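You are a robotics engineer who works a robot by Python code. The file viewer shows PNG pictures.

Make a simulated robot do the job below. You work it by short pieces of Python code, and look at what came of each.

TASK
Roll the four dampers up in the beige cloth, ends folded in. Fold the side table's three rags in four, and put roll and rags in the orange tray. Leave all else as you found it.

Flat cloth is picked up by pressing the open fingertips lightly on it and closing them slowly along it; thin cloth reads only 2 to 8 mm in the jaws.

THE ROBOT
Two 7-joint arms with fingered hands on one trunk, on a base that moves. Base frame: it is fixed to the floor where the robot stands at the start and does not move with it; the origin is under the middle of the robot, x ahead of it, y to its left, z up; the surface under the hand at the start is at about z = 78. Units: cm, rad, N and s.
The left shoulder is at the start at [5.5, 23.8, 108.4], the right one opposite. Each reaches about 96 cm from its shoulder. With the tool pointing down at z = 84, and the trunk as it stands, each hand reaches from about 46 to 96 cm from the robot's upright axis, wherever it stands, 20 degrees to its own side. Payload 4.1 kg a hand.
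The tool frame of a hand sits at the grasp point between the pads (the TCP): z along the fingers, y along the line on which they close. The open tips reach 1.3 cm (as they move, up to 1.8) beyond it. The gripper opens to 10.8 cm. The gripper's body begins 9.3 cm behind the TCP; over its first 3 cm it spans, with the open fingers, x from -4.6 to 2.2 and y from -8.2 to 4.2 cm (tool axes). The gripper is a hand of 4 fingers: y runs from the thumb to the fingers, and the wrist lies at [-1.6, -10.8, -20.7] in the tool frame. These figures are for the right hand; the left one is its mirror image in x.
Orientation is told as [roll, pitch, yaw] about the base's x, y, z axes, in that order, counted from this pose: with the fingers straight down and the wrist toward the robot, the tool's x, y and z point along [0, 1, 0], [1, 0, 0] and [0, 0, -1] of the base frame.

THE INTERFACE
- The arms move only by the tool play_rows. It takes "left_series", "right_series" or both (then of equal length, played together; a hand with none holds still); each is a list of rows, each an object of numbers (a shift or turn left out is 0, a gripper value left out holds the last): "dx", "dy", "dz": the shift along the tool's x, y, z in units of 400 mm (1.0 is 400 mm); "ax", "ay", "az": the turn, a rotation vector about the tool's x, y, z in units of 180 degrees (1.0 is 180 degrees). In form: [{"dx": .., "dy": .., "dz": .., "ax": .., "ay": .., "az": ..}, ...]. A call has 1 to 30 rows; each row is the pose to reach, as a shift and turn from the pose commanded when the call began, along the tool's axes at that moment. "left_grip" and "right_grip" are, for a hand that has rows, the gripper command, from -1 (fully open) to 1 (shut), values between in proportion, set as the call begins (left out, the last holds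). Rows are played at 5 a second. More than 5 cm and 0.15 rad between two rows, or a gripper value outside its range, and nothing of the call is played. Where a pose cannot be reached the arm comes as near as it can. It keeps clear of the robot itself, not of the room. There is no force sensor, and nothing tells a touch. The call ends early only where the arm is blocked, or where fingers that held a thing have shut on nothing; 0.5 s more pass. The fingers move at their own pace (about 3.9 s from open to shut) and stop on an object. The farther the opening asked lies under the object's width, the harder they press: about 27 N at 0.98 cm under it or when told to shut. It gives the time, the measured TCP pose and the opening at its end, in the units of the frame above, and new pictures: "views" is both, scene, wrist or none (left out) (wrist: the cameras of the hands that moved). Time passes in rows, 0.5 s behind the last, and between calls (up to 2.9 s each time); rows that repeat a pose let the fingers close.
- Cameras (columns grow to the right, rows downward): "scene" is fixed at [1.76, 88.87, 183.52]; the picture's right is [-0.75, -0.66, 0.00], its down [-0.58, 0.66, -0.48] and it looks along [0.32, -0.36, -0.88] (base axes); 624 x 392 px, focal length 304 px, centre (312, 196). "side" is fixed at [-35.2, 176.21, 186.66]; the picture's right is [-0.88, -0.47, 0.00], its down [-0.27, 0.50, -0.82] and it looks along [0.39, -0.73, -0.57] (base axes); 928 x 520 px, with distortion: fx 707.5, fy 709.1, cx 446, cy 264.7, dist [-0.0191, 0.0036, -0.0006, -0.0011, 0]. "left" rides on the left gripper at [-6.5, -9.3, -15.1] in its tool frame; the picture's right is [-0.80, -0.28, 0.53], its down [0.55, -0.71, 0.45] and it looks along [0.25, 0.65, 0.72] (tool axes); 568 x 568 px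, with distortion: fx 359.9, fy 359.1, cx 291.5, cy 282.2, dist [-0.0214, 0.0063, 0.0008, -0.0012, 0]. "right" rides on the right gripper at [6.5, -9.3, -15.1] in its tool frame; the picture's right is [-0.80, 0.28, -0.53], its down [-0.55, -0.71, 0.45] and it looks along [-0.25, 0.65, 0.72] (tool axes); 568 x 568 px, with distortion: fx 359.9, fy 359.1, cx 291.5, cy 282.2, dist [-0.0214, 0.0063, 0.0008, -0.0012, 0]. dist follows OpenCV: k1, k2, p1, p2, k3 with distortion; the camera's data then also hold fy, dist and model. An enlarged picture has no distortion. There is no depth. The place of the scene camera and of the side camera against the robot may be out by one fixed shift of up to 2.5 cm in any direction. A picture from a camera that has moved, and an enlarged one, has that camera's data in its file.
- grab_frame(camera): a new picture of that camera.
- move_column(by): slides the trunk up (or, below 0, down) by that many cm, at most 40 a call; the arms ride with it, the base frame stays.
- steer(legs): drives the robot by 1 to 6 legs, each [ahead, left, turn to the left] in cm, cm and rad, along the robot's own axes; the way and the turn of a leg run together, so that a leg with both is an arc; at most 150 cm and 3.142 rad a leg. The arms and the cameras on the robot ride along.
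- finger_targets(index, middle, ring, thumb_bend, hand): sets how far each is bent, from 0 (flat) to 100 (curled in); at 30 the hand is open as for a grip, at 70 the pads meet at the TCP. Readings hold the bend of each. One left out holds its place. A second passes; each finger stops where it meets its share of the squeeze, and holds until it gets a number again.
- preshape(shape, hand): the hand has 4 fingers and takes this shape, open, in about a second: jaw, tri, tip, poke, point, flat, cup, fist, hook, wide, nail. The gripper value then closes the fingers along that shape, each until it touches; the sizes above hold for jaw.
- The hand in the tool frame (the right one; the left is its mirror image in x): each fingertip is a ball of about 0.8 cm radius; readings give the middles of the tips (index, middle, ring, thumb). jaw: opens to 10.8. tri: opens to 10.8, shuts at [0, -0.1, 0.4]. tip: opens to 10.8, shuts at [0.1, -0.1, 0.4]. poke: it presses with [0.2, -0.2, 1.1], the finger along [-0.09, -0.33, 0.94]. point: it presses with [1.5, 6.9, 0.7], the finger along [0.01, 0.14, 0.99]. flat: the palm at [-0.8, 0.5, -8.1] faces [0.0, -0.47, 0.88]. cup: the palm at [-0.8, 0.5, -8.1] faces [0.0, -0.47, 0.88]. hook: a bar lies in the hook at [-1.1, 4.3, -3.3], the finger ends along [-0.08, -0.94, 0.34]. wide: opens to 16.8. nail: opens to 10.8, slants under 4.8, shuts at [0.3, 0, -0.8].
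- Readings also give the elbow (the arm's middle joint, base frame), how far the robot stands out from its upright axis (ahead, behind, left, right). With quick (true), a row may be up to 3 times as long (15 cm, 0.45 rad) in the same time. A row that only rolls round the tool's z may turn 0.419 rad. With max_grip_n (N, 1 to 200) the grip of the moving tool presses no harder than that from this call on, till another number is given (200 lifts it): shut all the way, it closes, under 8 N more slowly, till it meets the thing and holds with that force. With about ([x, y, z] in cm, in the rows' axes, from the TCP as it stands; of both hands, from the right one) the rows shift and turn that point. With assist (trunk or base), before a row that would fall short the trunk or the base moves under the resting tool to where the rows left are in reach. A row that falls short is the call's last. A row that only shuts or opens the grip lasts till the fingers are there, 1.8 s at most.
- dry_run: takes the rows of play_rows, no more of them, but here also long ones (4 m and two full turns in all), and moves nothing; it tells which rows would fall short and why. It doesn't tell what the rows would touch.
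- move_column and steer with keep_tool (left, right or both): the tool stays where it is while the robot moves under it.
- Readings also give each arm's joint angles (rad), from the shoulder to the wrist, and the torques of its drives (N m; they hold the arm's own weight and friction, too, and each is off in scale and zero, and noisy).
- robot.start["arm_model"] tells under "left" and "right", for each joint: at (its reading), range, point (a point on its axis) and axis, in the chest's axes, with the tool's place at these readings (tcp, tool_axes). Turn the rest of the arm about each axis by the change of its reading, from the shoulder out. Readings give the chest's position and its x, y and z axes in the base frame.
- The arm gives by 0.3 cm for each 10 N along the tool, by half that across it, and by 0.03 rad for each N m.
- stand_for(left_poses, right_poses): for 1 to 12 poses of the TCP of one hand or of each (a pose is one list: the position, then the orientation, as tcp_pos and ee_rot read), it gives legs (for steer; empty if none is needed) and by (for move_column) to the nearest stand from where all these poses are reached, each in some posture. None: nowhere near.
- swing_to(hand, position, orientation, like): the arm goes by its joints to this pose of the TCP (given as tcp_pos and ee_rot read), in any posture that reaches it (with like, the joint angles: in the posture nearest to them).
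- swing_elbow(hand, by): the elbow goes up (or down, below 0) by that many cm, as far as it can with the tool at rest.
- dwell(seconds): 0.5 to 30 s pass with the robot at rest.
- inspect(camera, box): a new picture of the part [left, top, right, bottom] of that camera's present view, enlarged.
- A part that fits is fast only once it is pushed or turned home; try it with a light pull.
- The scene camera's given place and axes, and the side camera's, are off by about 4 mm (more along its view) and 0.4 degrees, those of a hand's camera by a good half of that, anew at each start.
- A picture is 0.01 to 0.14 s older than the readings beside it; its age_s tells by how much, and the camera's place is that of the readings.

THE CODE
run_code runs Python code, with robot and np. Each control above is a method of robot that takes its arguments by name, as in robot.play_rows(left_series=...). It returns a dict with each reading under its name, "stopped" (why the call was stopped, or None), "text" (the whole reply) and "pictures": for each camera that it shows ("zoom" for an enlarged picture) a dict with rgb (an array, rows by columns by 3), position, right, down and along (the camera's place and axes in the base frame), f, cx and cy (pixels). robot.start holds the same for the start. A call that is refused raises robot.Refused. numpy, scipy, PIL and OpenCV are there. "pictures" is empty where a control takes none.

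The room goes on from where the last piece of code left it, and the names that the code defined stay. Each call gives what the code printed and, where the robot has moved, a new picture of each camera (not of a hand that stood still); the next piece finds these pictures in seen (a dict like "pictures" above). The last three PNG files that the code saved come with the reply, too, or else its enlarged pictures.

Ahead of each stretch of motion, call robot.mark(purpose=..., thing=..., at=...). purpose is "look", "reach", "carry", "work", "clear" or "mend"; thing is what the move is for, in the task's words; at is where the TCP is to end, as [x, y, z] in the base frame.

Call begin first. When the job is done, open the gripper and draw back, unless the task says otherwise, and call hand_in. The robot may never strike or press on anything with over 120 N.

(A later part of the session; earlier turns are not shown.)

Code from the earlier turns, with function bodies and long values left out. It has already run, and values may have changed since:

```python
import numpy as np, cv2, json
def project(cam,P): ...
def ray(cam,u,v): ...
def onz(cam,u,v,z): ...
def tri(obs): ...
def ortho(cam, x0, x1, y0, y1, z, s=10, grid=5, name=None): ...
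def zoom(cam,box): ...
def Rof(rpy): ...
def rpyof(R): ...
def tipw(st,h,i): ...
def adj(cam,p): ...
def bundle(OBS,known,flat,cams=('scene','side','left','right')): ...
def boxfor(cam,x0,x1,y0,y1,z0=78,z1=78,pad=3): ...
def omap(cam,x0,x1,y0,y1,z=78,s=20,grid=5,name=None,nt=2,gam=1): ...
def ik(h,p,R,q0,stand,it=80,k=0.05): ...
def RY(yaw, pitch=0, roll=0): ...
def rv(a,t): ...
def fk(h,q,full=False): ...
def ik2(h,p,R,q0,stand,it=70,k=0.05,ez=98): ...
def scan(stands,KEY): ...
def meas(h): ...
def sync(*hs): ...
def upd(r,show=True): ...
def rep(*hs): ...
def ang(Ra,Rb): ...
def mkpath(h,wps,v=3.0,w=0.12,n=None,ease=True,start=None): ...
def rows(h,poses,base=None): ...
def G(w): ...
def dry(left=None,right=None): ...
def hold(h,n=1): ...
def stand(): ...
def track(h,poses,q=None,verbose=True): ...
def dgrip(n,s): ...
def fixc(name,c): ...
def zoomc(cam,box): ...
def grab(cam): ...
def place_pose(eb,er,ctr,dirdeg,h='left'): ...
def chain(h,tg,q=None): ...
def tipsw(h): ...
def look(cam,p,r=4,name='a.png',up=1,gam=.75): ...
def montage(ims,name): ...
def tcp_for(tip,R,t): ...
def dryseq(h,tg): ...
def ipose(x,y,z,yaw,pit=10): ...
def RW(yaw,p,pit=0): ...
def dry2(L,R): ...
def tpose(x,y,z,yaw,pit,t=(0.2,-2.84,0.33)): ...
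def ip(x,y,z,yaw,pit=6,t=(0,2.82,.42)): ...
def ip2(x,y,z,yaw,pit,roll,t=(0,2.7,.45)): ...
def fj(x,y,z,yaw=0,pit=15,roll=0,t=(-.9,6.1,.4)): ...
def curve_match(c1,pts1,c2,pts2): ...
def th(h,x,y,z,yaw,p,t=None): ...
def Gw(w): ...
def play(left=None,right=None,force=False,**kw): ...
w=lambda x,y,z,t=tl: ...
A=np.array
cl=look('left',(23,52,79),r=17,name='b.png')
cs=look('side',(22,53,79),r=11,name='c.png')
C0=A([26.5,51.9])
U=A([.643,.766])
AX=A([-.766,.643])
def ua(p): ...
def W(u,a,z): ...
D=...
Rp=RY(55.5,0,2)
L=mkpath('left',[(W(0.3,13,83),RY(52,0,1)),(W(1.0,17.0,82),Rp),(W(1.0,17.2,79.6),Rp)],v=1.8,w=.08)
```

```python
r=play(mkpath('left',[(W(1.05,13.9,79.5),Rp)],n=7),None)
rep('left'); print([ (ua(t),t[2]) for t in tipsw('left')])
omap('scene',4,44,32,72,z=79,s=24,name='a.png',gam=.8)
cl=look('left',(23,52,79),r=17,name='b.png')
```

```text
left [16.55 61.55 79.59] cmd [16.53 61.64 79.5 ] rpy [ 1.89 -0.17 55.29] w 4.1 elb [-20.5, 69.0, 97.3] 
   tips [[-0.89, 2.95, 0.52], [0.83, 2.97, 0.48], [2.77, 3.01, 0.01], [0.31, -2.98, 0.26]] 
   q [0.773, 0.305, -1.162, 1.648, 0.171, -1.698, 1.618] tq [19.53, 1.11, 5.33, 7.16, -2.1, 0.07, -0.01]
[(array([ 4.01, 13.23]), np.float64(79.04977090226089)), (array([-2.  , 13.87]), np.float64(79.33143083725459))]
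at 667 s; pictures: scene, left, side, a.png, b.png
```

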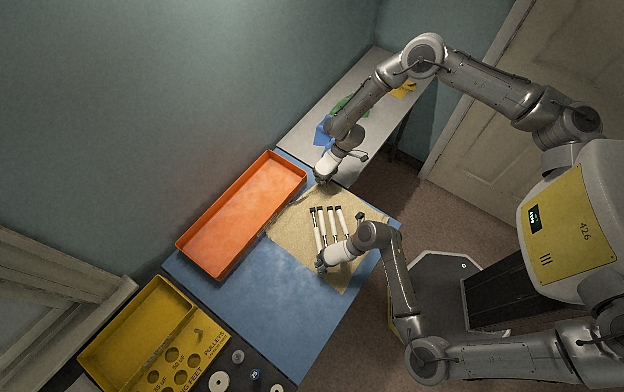

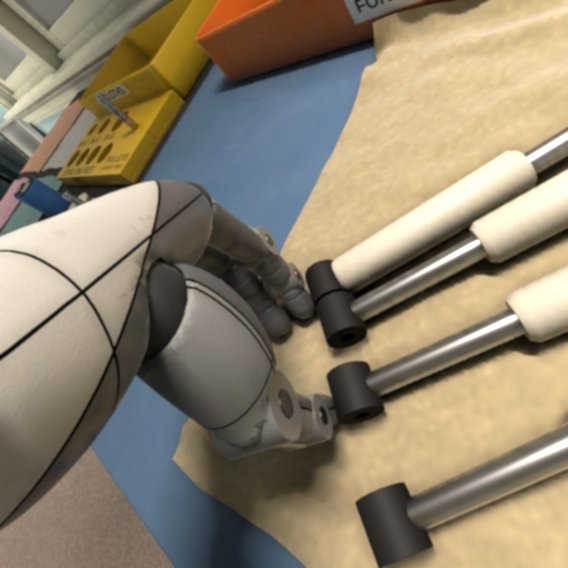

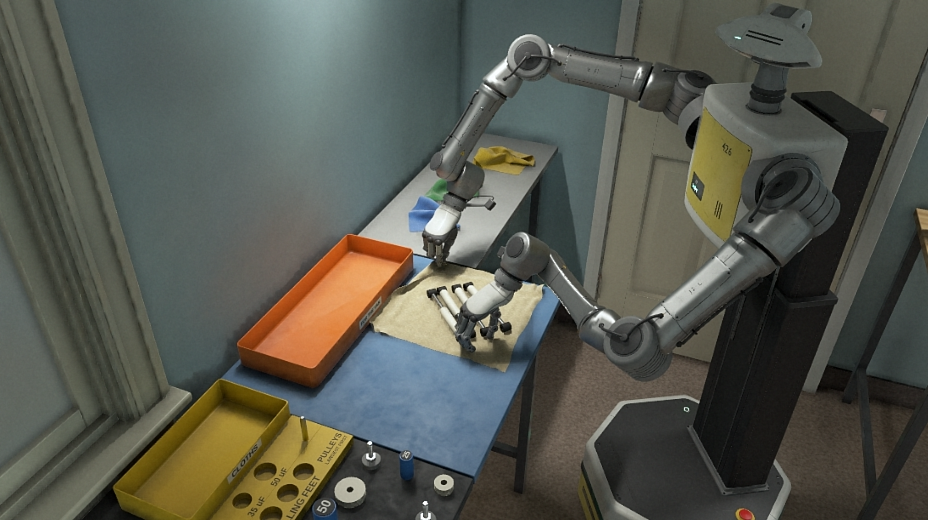

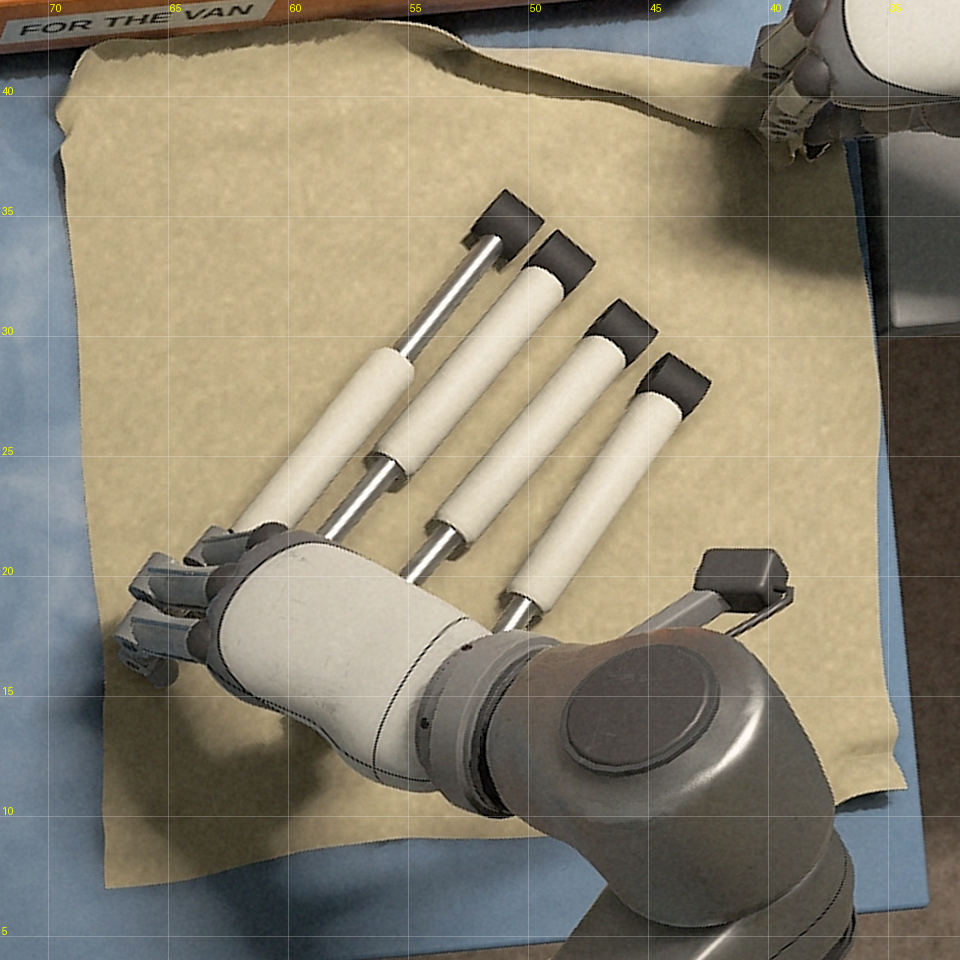

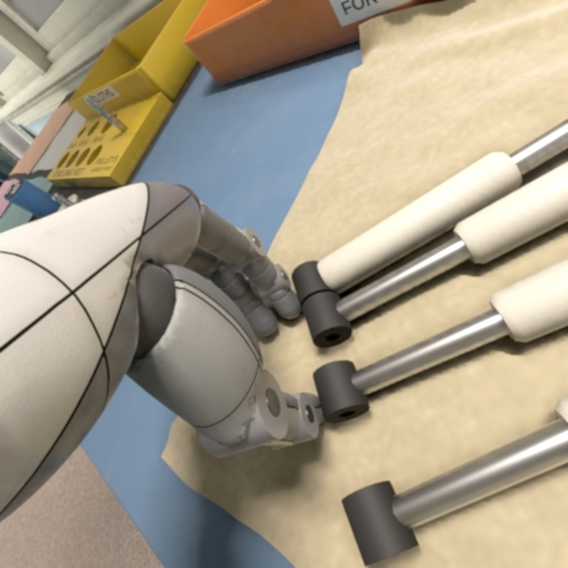

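```python
robot.mark(purpose='mend',thing='close up the bottom pair of dampers',at=list(W(-3.3,6.3,79.5)))
Rq=RY(48,0,-3)
L=mkpath('left',[(W(1.0,14.4,80.3),Rp),(W(0,13.2,82.3),RY(54,0,1)),(W(-4.1,7.0,82.3),Rq),(W(-4.4,6.3,81.2),Rq),(W(-4.4,6.3,79.5),Rq)],v=1.5,w=.08)
print(len(L))
r=play(L[:3],None)
r=play(L[3:],None,lw=6.2)
rep('left'); print([ (ua(t),t[2]) for t in tipsw('left')])
cl=look('left',(21,54,79),r=12,name='b.png')
cs=look('side',(21,54,79),r=9,name='c.png')
```

```text
12
left [18.89 52.52 79.56] cmd [18.84 52.58 79.5 ] rpy [-2.81 -0.11 47.9 ] w 6.08 elb [-18.3, 65.5, 96.6] 
   tips [[-0.9, 3.79, 0.53], [0.87, 3.9, 0.49], [2.8, 3.88, 0.03], [0.43, -3.93, 0.32]] 
   q [0.785, 0.197, -1.232, 1.639, 0.14, -1.641, 1.646] tq [17.62, -0.51, 4.94, 7.14, -2.17, 0.2, -0.01]
[(array([-0.66,  5.17]), np.float64(79.08229945798197)), (array([-8.33,  6.78]), np.float64(79.21146320023641))]
at 670 s; pictures: scene, left, side, b.png, c.png
```

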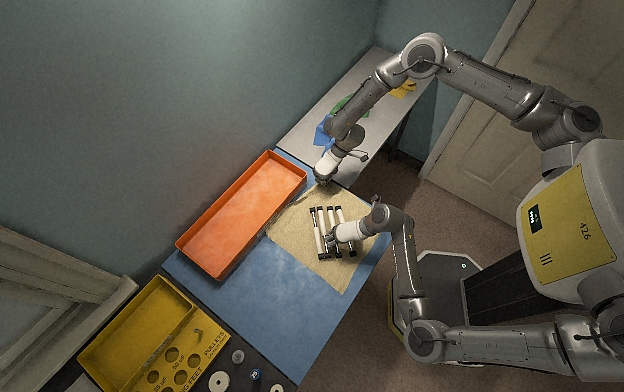

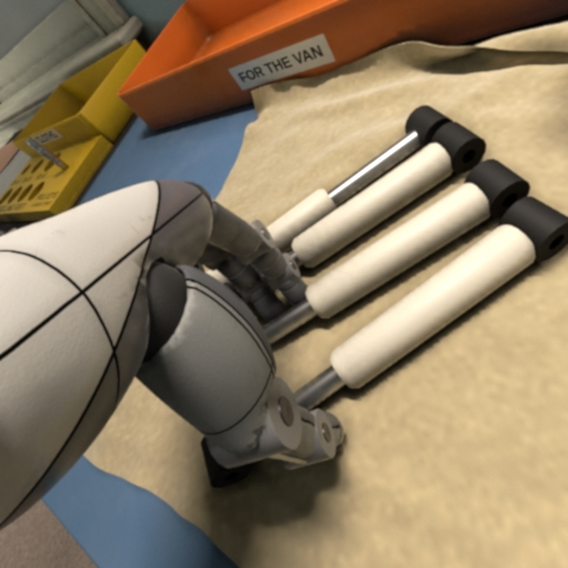

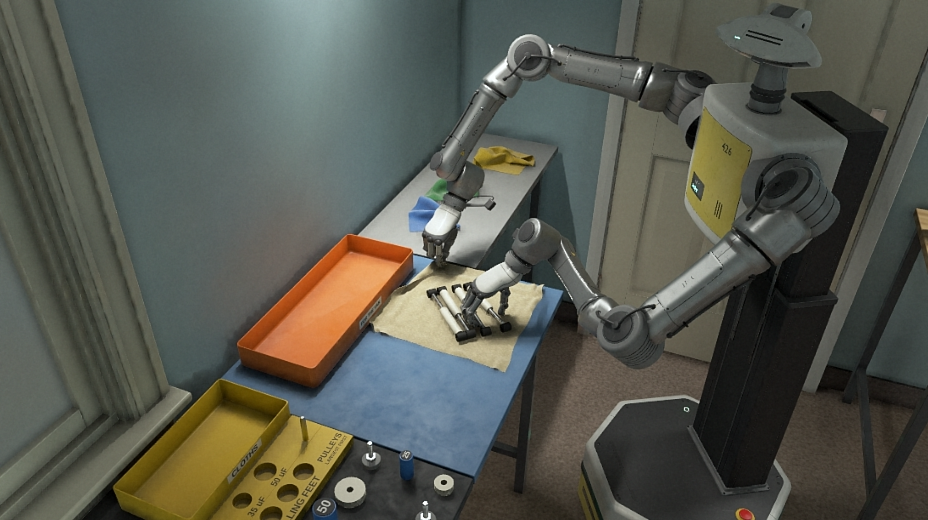

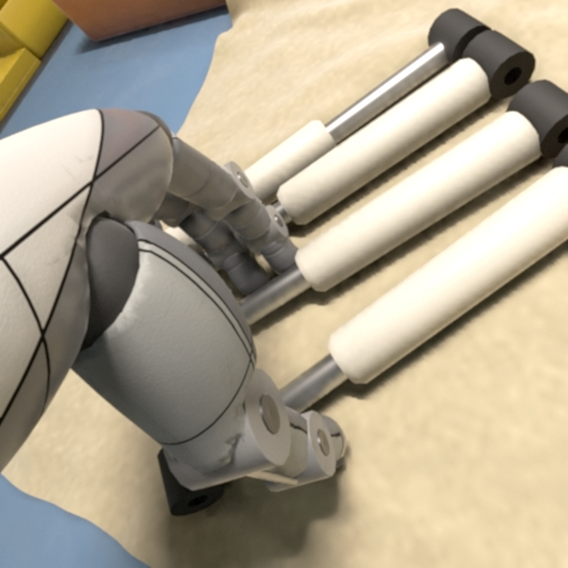

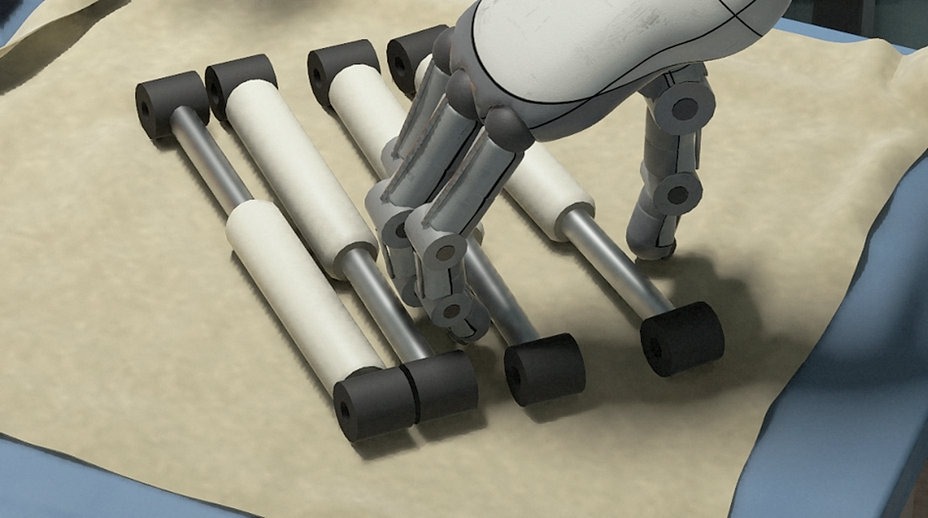

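```python
L=mkpath('left',[(W(-3.45,6.5,79.5),RY(49,0,-3))],n=6,ease=False)
r=play(L,None,lw=3.15,max_grip_n=9)
rep('left'); print([ (ua(t),t[2]) for t in tipsw('left')])
omap('scene',8,40,38,70,z=79,s=28,name='a.png',gam=.8)
cl=look('left',(21,54,79),r=14,name='b.png')
cs=look('side',(21,54,79),r=9,name='c.png')
```

```text
left [19.36 53.38 79.53] cmd [19.3  53.44 79.5 ] rpy [-3.09  0.11 48.87] w 3.02 elb [-18.3, 65.6, 96.7] 
   tips [[-0.89, 2.37, 0.39], [0.9, 2.34, 0.57], [2.85, 2.54, -0.02], [0.18, -2.53, 0.38]] 
   q [0.787, 0.201, -1.216, 1.621, 0.145, -1.628, 1.646] tq [18.38, -0.75, 5.33, 6.69, -2.22, 0.05, 0.04]
[(array([-1.11,  5.47]), np.float64(79.18386581403352)), (array([-5.98,  6.63]), np.float64(79.14589940356181))]
at 672 s; pictures: scene, left, side, a.png, b.png, c.png
```

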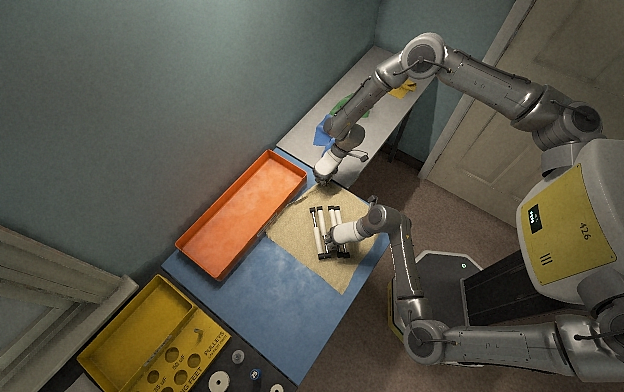

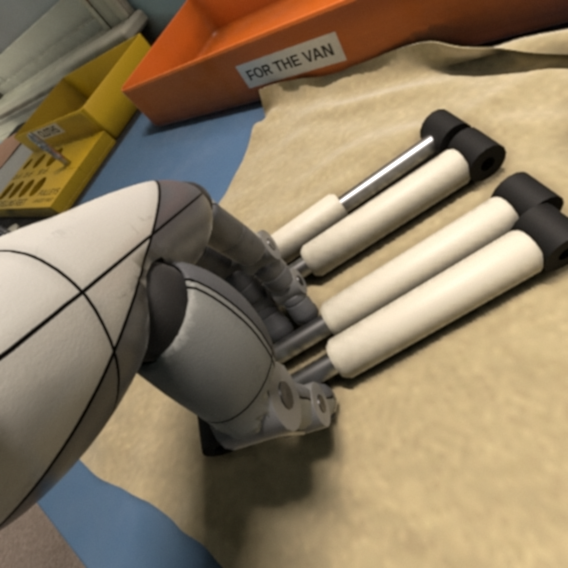

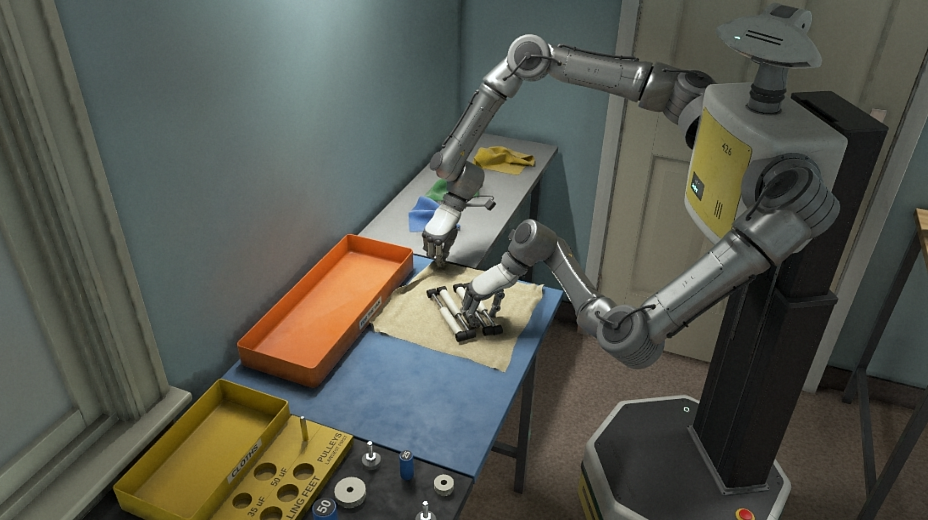

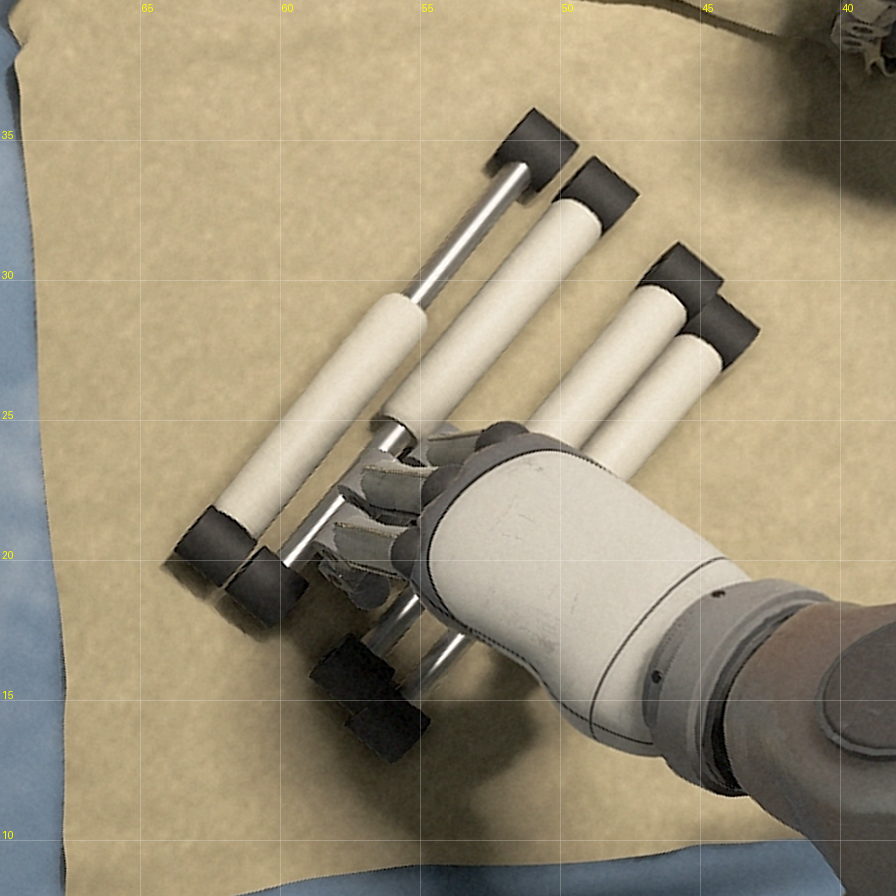

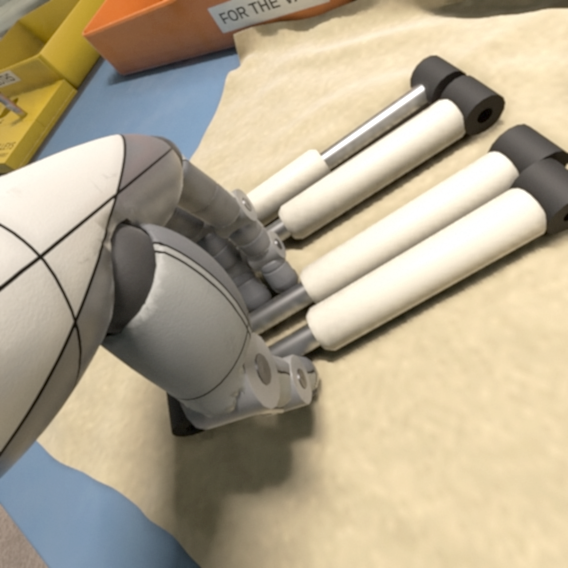

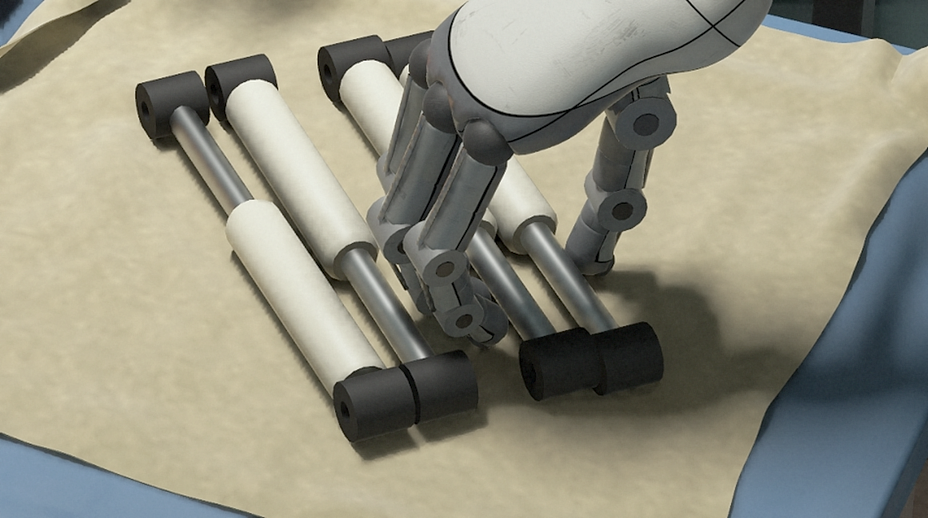

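```python
robot.mark(purpose='reach',thing='other two dampers',at=list(W(3.05,2.3,79.4)))
Rq=RY(49.5,0,-3)
L=mkpath('left',[(W(-3.6,6.5,79.7),RY(49,0,-3)),(W(-3.6,6.4,81.7),Rq),(W(-2,5.5,82.4),Rq),(W(2.6,2.6,82.3),Rq),(W(3.05,2.3,81.3),Rq),(W(3.05,2.3,79.4),Rq)],v=1.3,w=.08)
print(len(L))
r=play([L[0]]+L[:4],None,lw=3.9)
r=play(L[4:],None,lw=5.3)
rep('left'); print([ (ua(t),t[2]) for t in tipsw('left')])
omap('scene',8,40,38,70,z=79,s=28,name='a.png',gam=.8)
cl=look('left',(25,56,79),r=14,name='b.png')
cs=look('side',(24,56,79),r=9,name='c.png')
```

```text
12
left [26.71 55.66 79.47] cmd [26.7  55.72 79.4 ] rpy [-2.92 -0.11 49.39] w 5.05 elb [-13.5, 63.5, 99.9] 
   tips [[-0.88, 3.43, 0.39], [0.98, 3.42, 0.35], [2.83, 3.4, -0.04], [0.3, -3.43, 0.29]] 
   q [0.911, 0.11, -1.185, 1.316, 0.222, -1.466, 1.599] tq [21.56, -0.78, 5.03, 5.78, -2.09, 0.08, -0.01]
[(array([6.44, 1.32]), np.float64(79.13222831681621)), (array([-0.41,  2.58]), np.float64(79.15822430935414))]
at 676 s; pictures: scene, left, side, a.png, b.png, c.png
```

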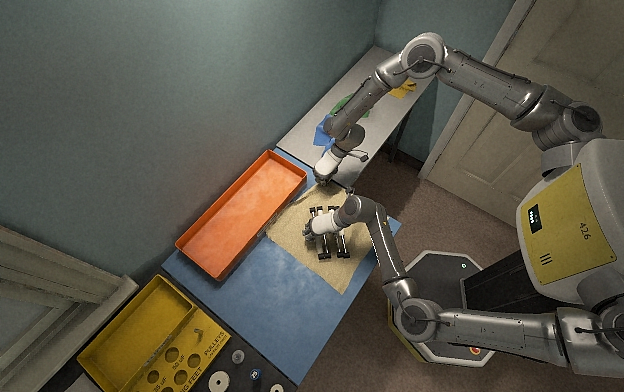

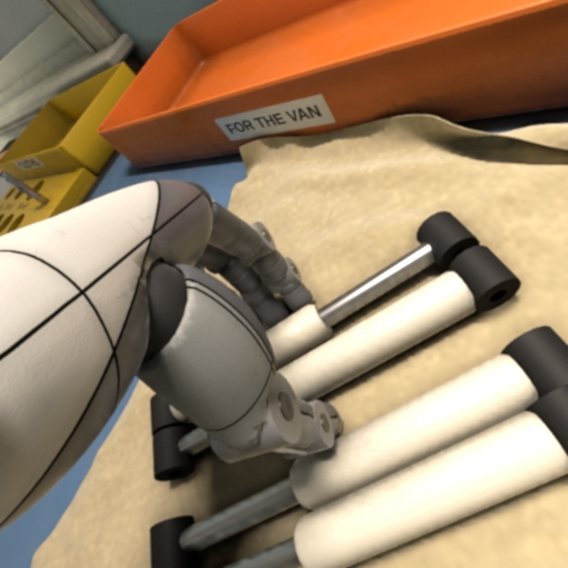

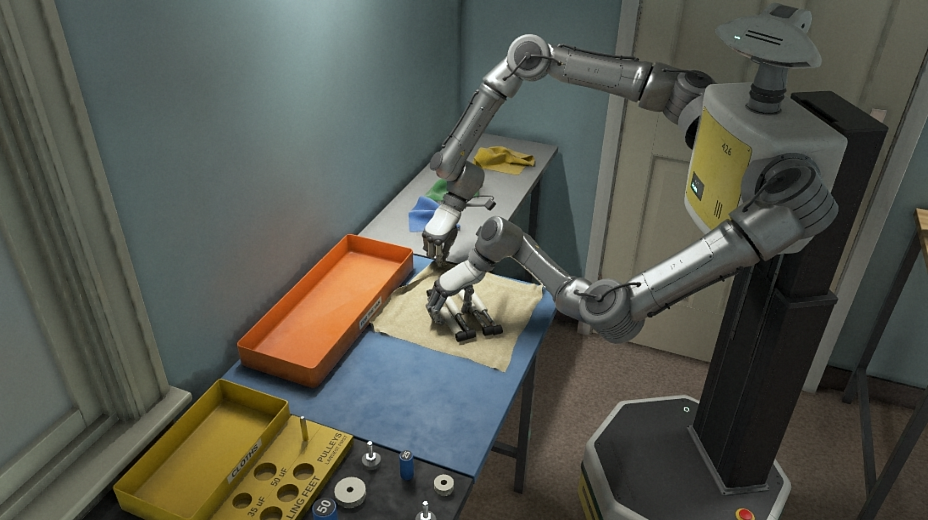

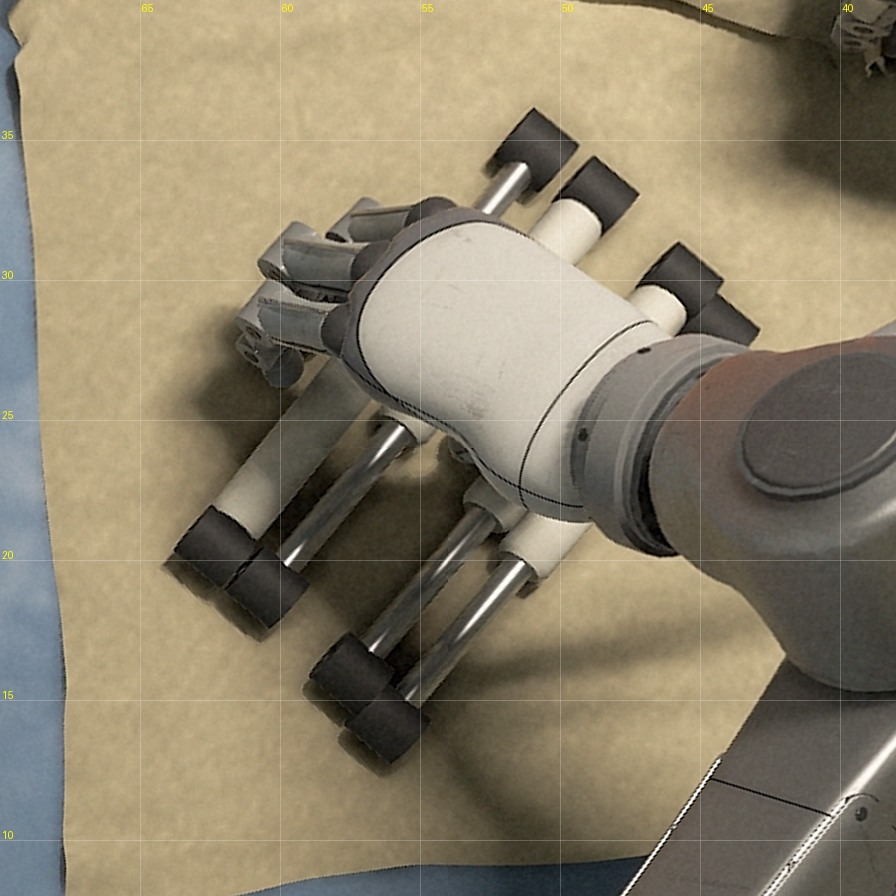

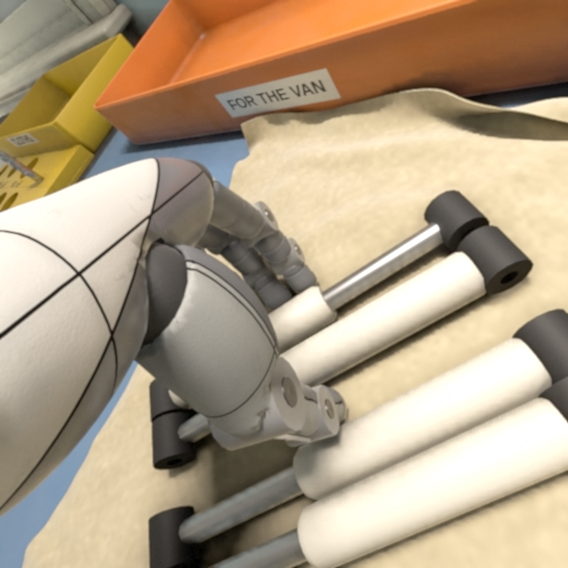

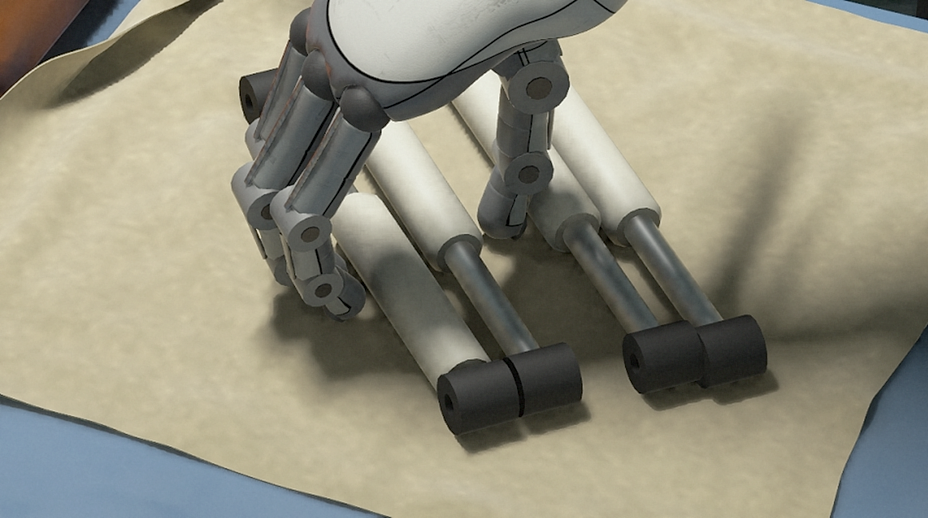

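```python
L=mkpath('left',[(W(3.0,2.4,79.25),Rq)],n=2,ease=False)
r=play(L+[L[-1]]*5,None,left_grip=1,max_grip_n=18)
rep('left'); print([ (ua(t),t[2]) for t in tipsw('left')])
omap('scene',8,40,38,70,z=79,s=28,name='a.png',gam=.8)
cl=look('left',(25,56,79),r=14,name='b.png')
cs=look('side',(24,56,79),r=9,name='c.png')
```

```text
left [26.64 55.72 79.38] cmd [26.59 55.74 79.25] rpy [-2.92 -0.29 49.5 ] w 3.48 elb [-13.6, 63.5, 99.8] 
   tips [[-0.92, 2.56, 0.38], [1.02, 2.42, 0.4], [2.86, 2.65, 0.0], [0.25, -2.73, 0.33]] 
   q [0.909, 0.112, -1.187, 1.316, 0.218, -1.466, 1.599] tq [20.63, -0.7, 4.68, 5.33, -1.52, -0.04, -0.07]
[(array([5.57, 1.39]), np.float64(79.06019784995487)), (array([0.29, 2.61]), np.float64(79.02403893420133))]
at 679 s; pictures: scene, left, side, a.png, b.png, c.png
```

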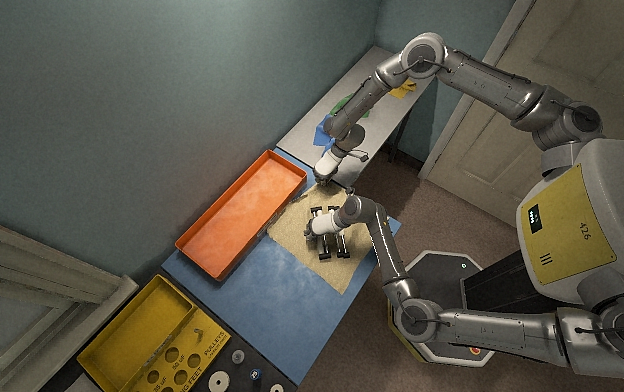

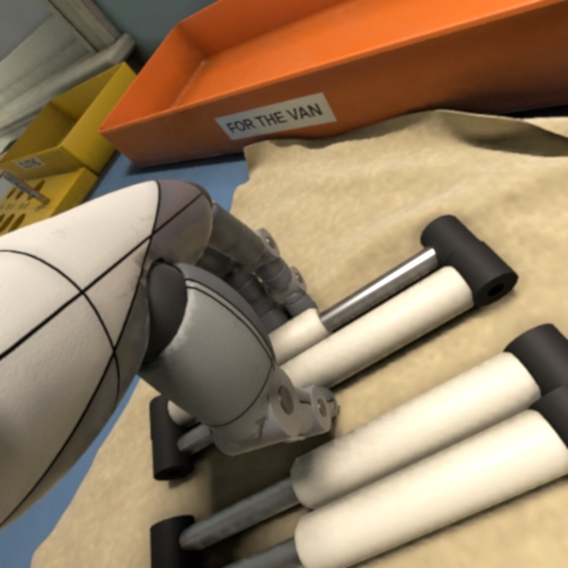

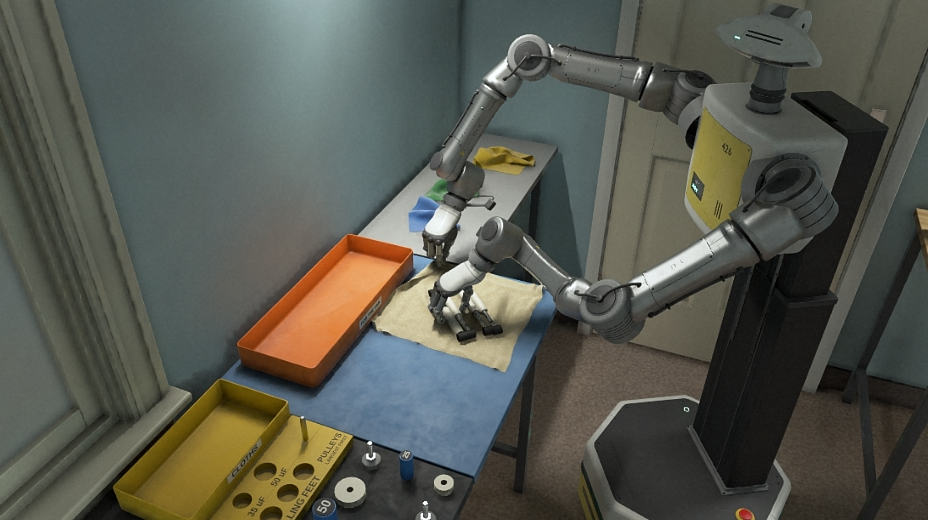

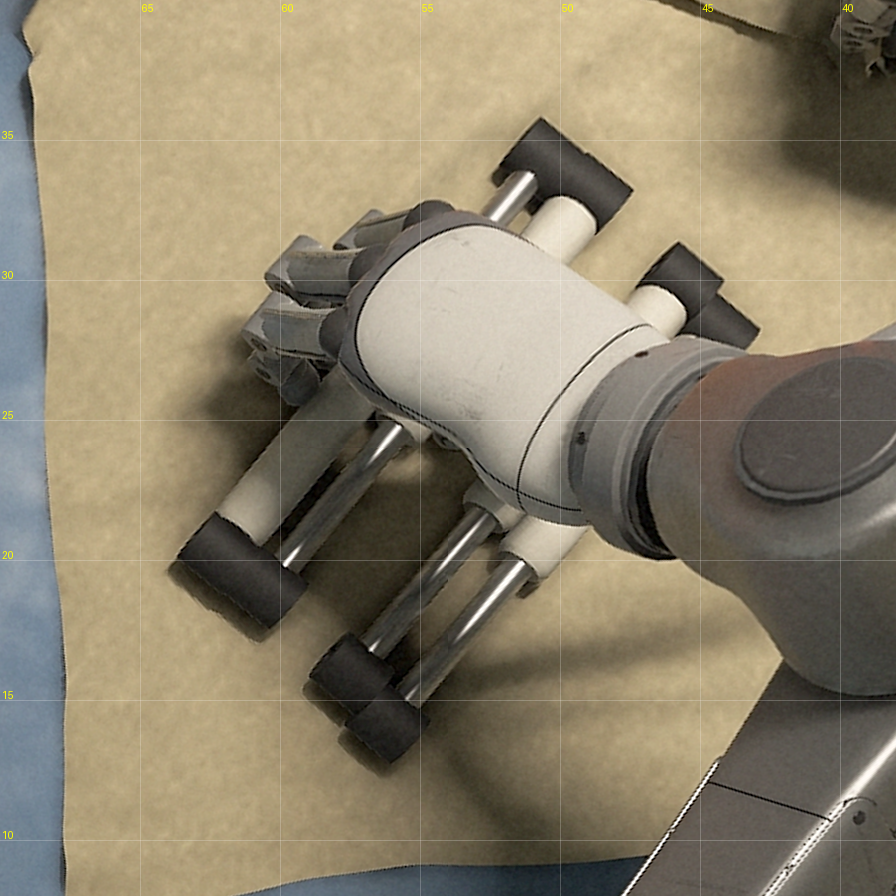

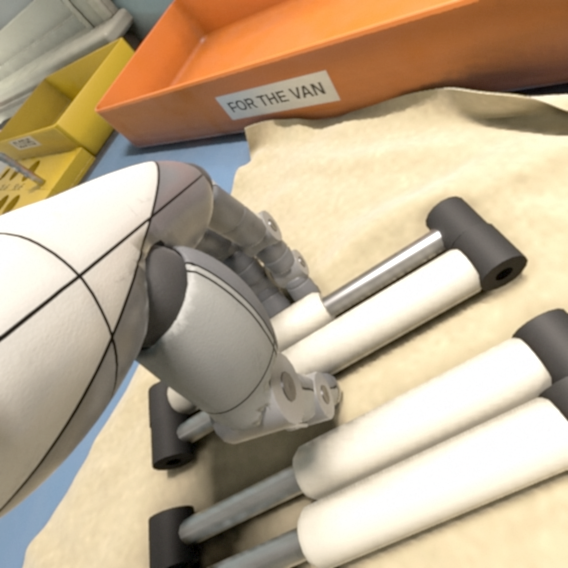

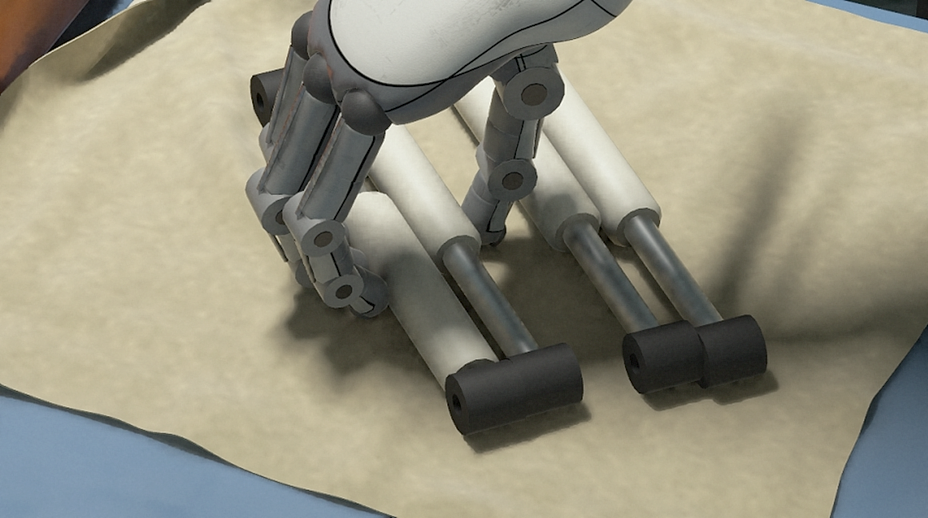

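```python
robot.mark(purpose='carry',thing='other two dampers',at=list(W(-3.6,2.98,81.35)))
L=mkpath('left',[(W(3.0,2.4,81.0),Rq),(W(1.6,2.5,82.3),Rq),(W(-2.6,2.9,82.4),Rq),(W(-3.6,2.98,81.85),Rq)],v=.9,w=.08)
print(len(L))
r=play(L,None)
rep('left'); print([ (ua(t),t[2]) for t in tipsw('left')])
omap('scene',8,40,38,70,z=80.3,s=28,name='a.png',gam=.8,nt=1)
cl=look('left',(22,51,80),r=14,name='b.png')
cs=look('side',(22,52,80),r=8,name='c.png')
```

```text
13
left [21.94 51.02 81.85] cmd [21.9  51.06 81.85] rpy [-2.92 -0.11 49.39] w 3.48 elb [-15.2, 63.59, 98.3] 
   tips [[-0.77, 2.5, 0.48], [1.03, 2.55, 0.35], [2.86, 2.65, 0.0], [0.25, -2.73, 0.33]] 
   q [0.855, 0.124, -1.208, 1.557, 0.176, -1.667, 1.656] tq [20.37, -1.25, 5.86, 6.07, -2.24, -0.03, -0.02]
[(array([-1.11,  2.11]), np.float64(81.41487796028869)), (array([-6.33,  3.19]), np.float64(81.50222528666336))]
at 682 s; pictures: scene, left, side, a.png, b.png, c.png
```

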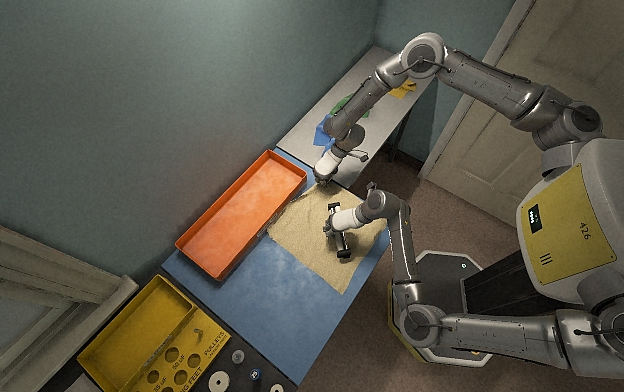

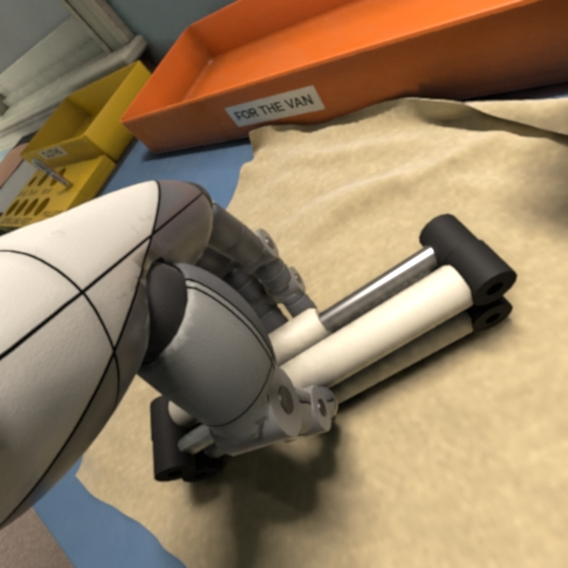

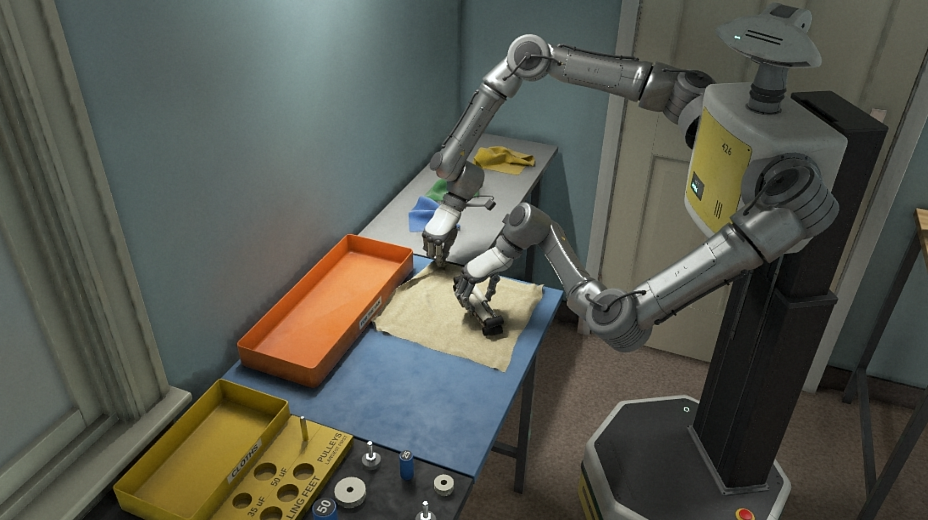

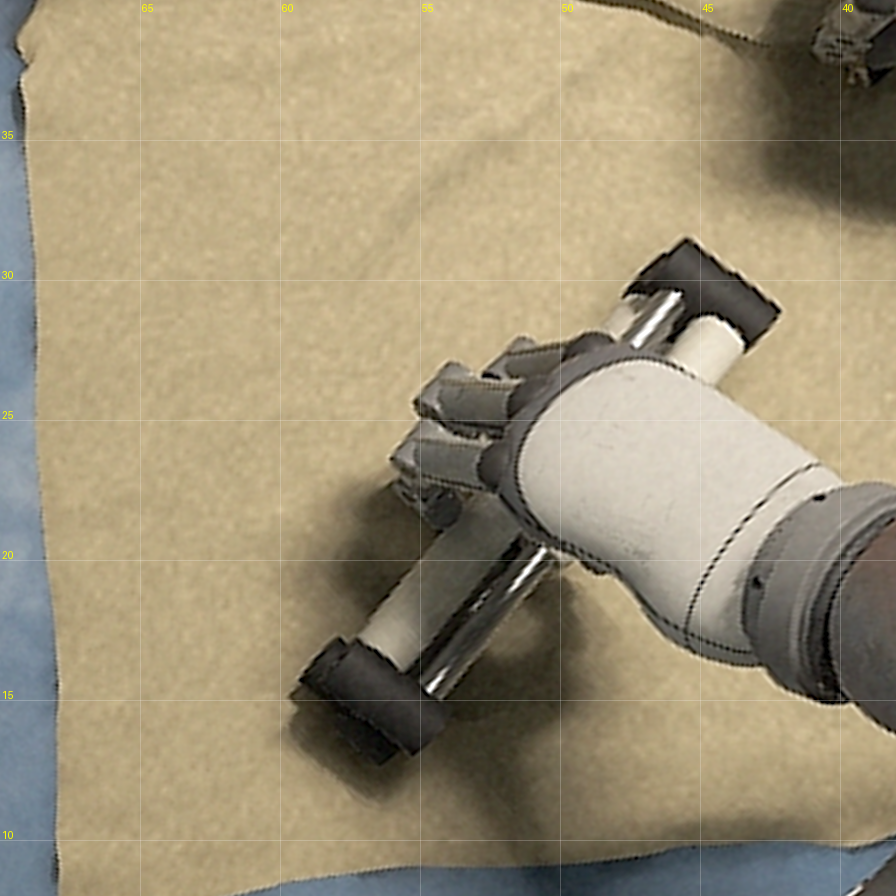

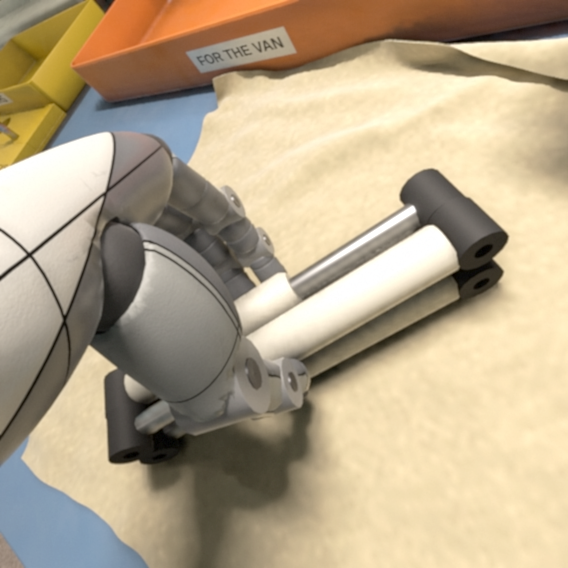

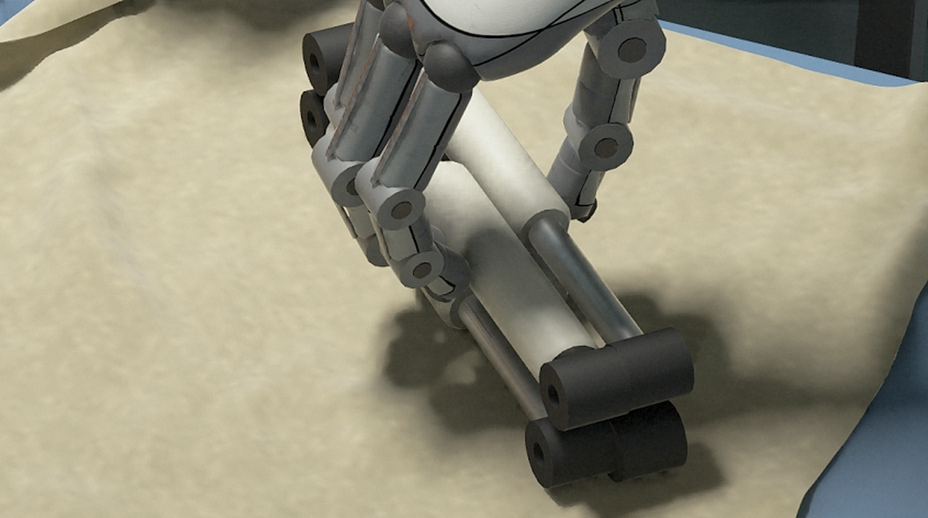

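```python
for nm,c,t,b in [('Lfar',cs,(553,394),(538,453)),('Rfar',cs,(313,62),(310,116)),('Rnear',cl,(484,251),(481,284))]:
    for zb in (79.0,79.15):
        print(nm,zb,ua(onz(c,*t,zb+2.47)),ua(onz(c,*b,zb)))
```

```text
Lfar 79.0 [-1.77 11.97] [-1.52 11.63]
Lfar 79.15 [-1.69 12.13] [-1.44 11.79]
Rfar 79.0 [-1.55 -6.36] [-1.64 -6.76]
Rfar 79.15 [-1.47 -6.17] [-1.56 -6.58]
Rnear 79.0 [-5.77 -6.43] [-5.87 -6.01]
Rnear 79.15 [-5.84 -6.39] [-5.93 -5.99]
at 682 s; pictures: none, as the robot has not moved
```

```python
Rq2=RY(48.7,0,-3)
r=play(mkpath('left',[(W(-3.53,2.98,81.42),Rq2)],n=3),None)
robot.mark(purpose='clear',thing='stack of dampers',at=list(W(-3.0,12,86)))
r=play(hold('left',3),None,lw=5.2)
L=mkpath('left',[(W(-3.53,3.1,84.0),Rq2),(W(-3.2,8,86),Rq2),(W(-2.5,16,86),RY(48,0,0))],v=2,w=.08)
r=play(L,None)
rep('left')
omap('scene',2,46,30,74,z=79,s=22,name='a.png',gam=.8)
cr=look('right',(36,41,79),r=12,name='b.png')
cs=look('side',(25,50,80),r=16,name='c.png')
```

```text
left [12.62 60.22 86.08] cmd [12.64 60.27 86.  ] rpy [-0.11 -0.29 48.01] w 5.05 elb [-23.0, 72.2, 98.3] 
   tips [[-0.95, 3.42, 0.51], [0.99, 3.4, 0.46], [2.85, 3.46, 0.06], [0.32, -3.44, 0.31]] 
   q [0.764, 0.412, -1.121, 1.957, 0.211, -1.803, 1.545] tq [18.38, 1.31, 5.61, 5.88, -1.96, -0.02, -0.04]
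at 690 s; pictures: scene, left, side, a.png, b.png, c.png
```

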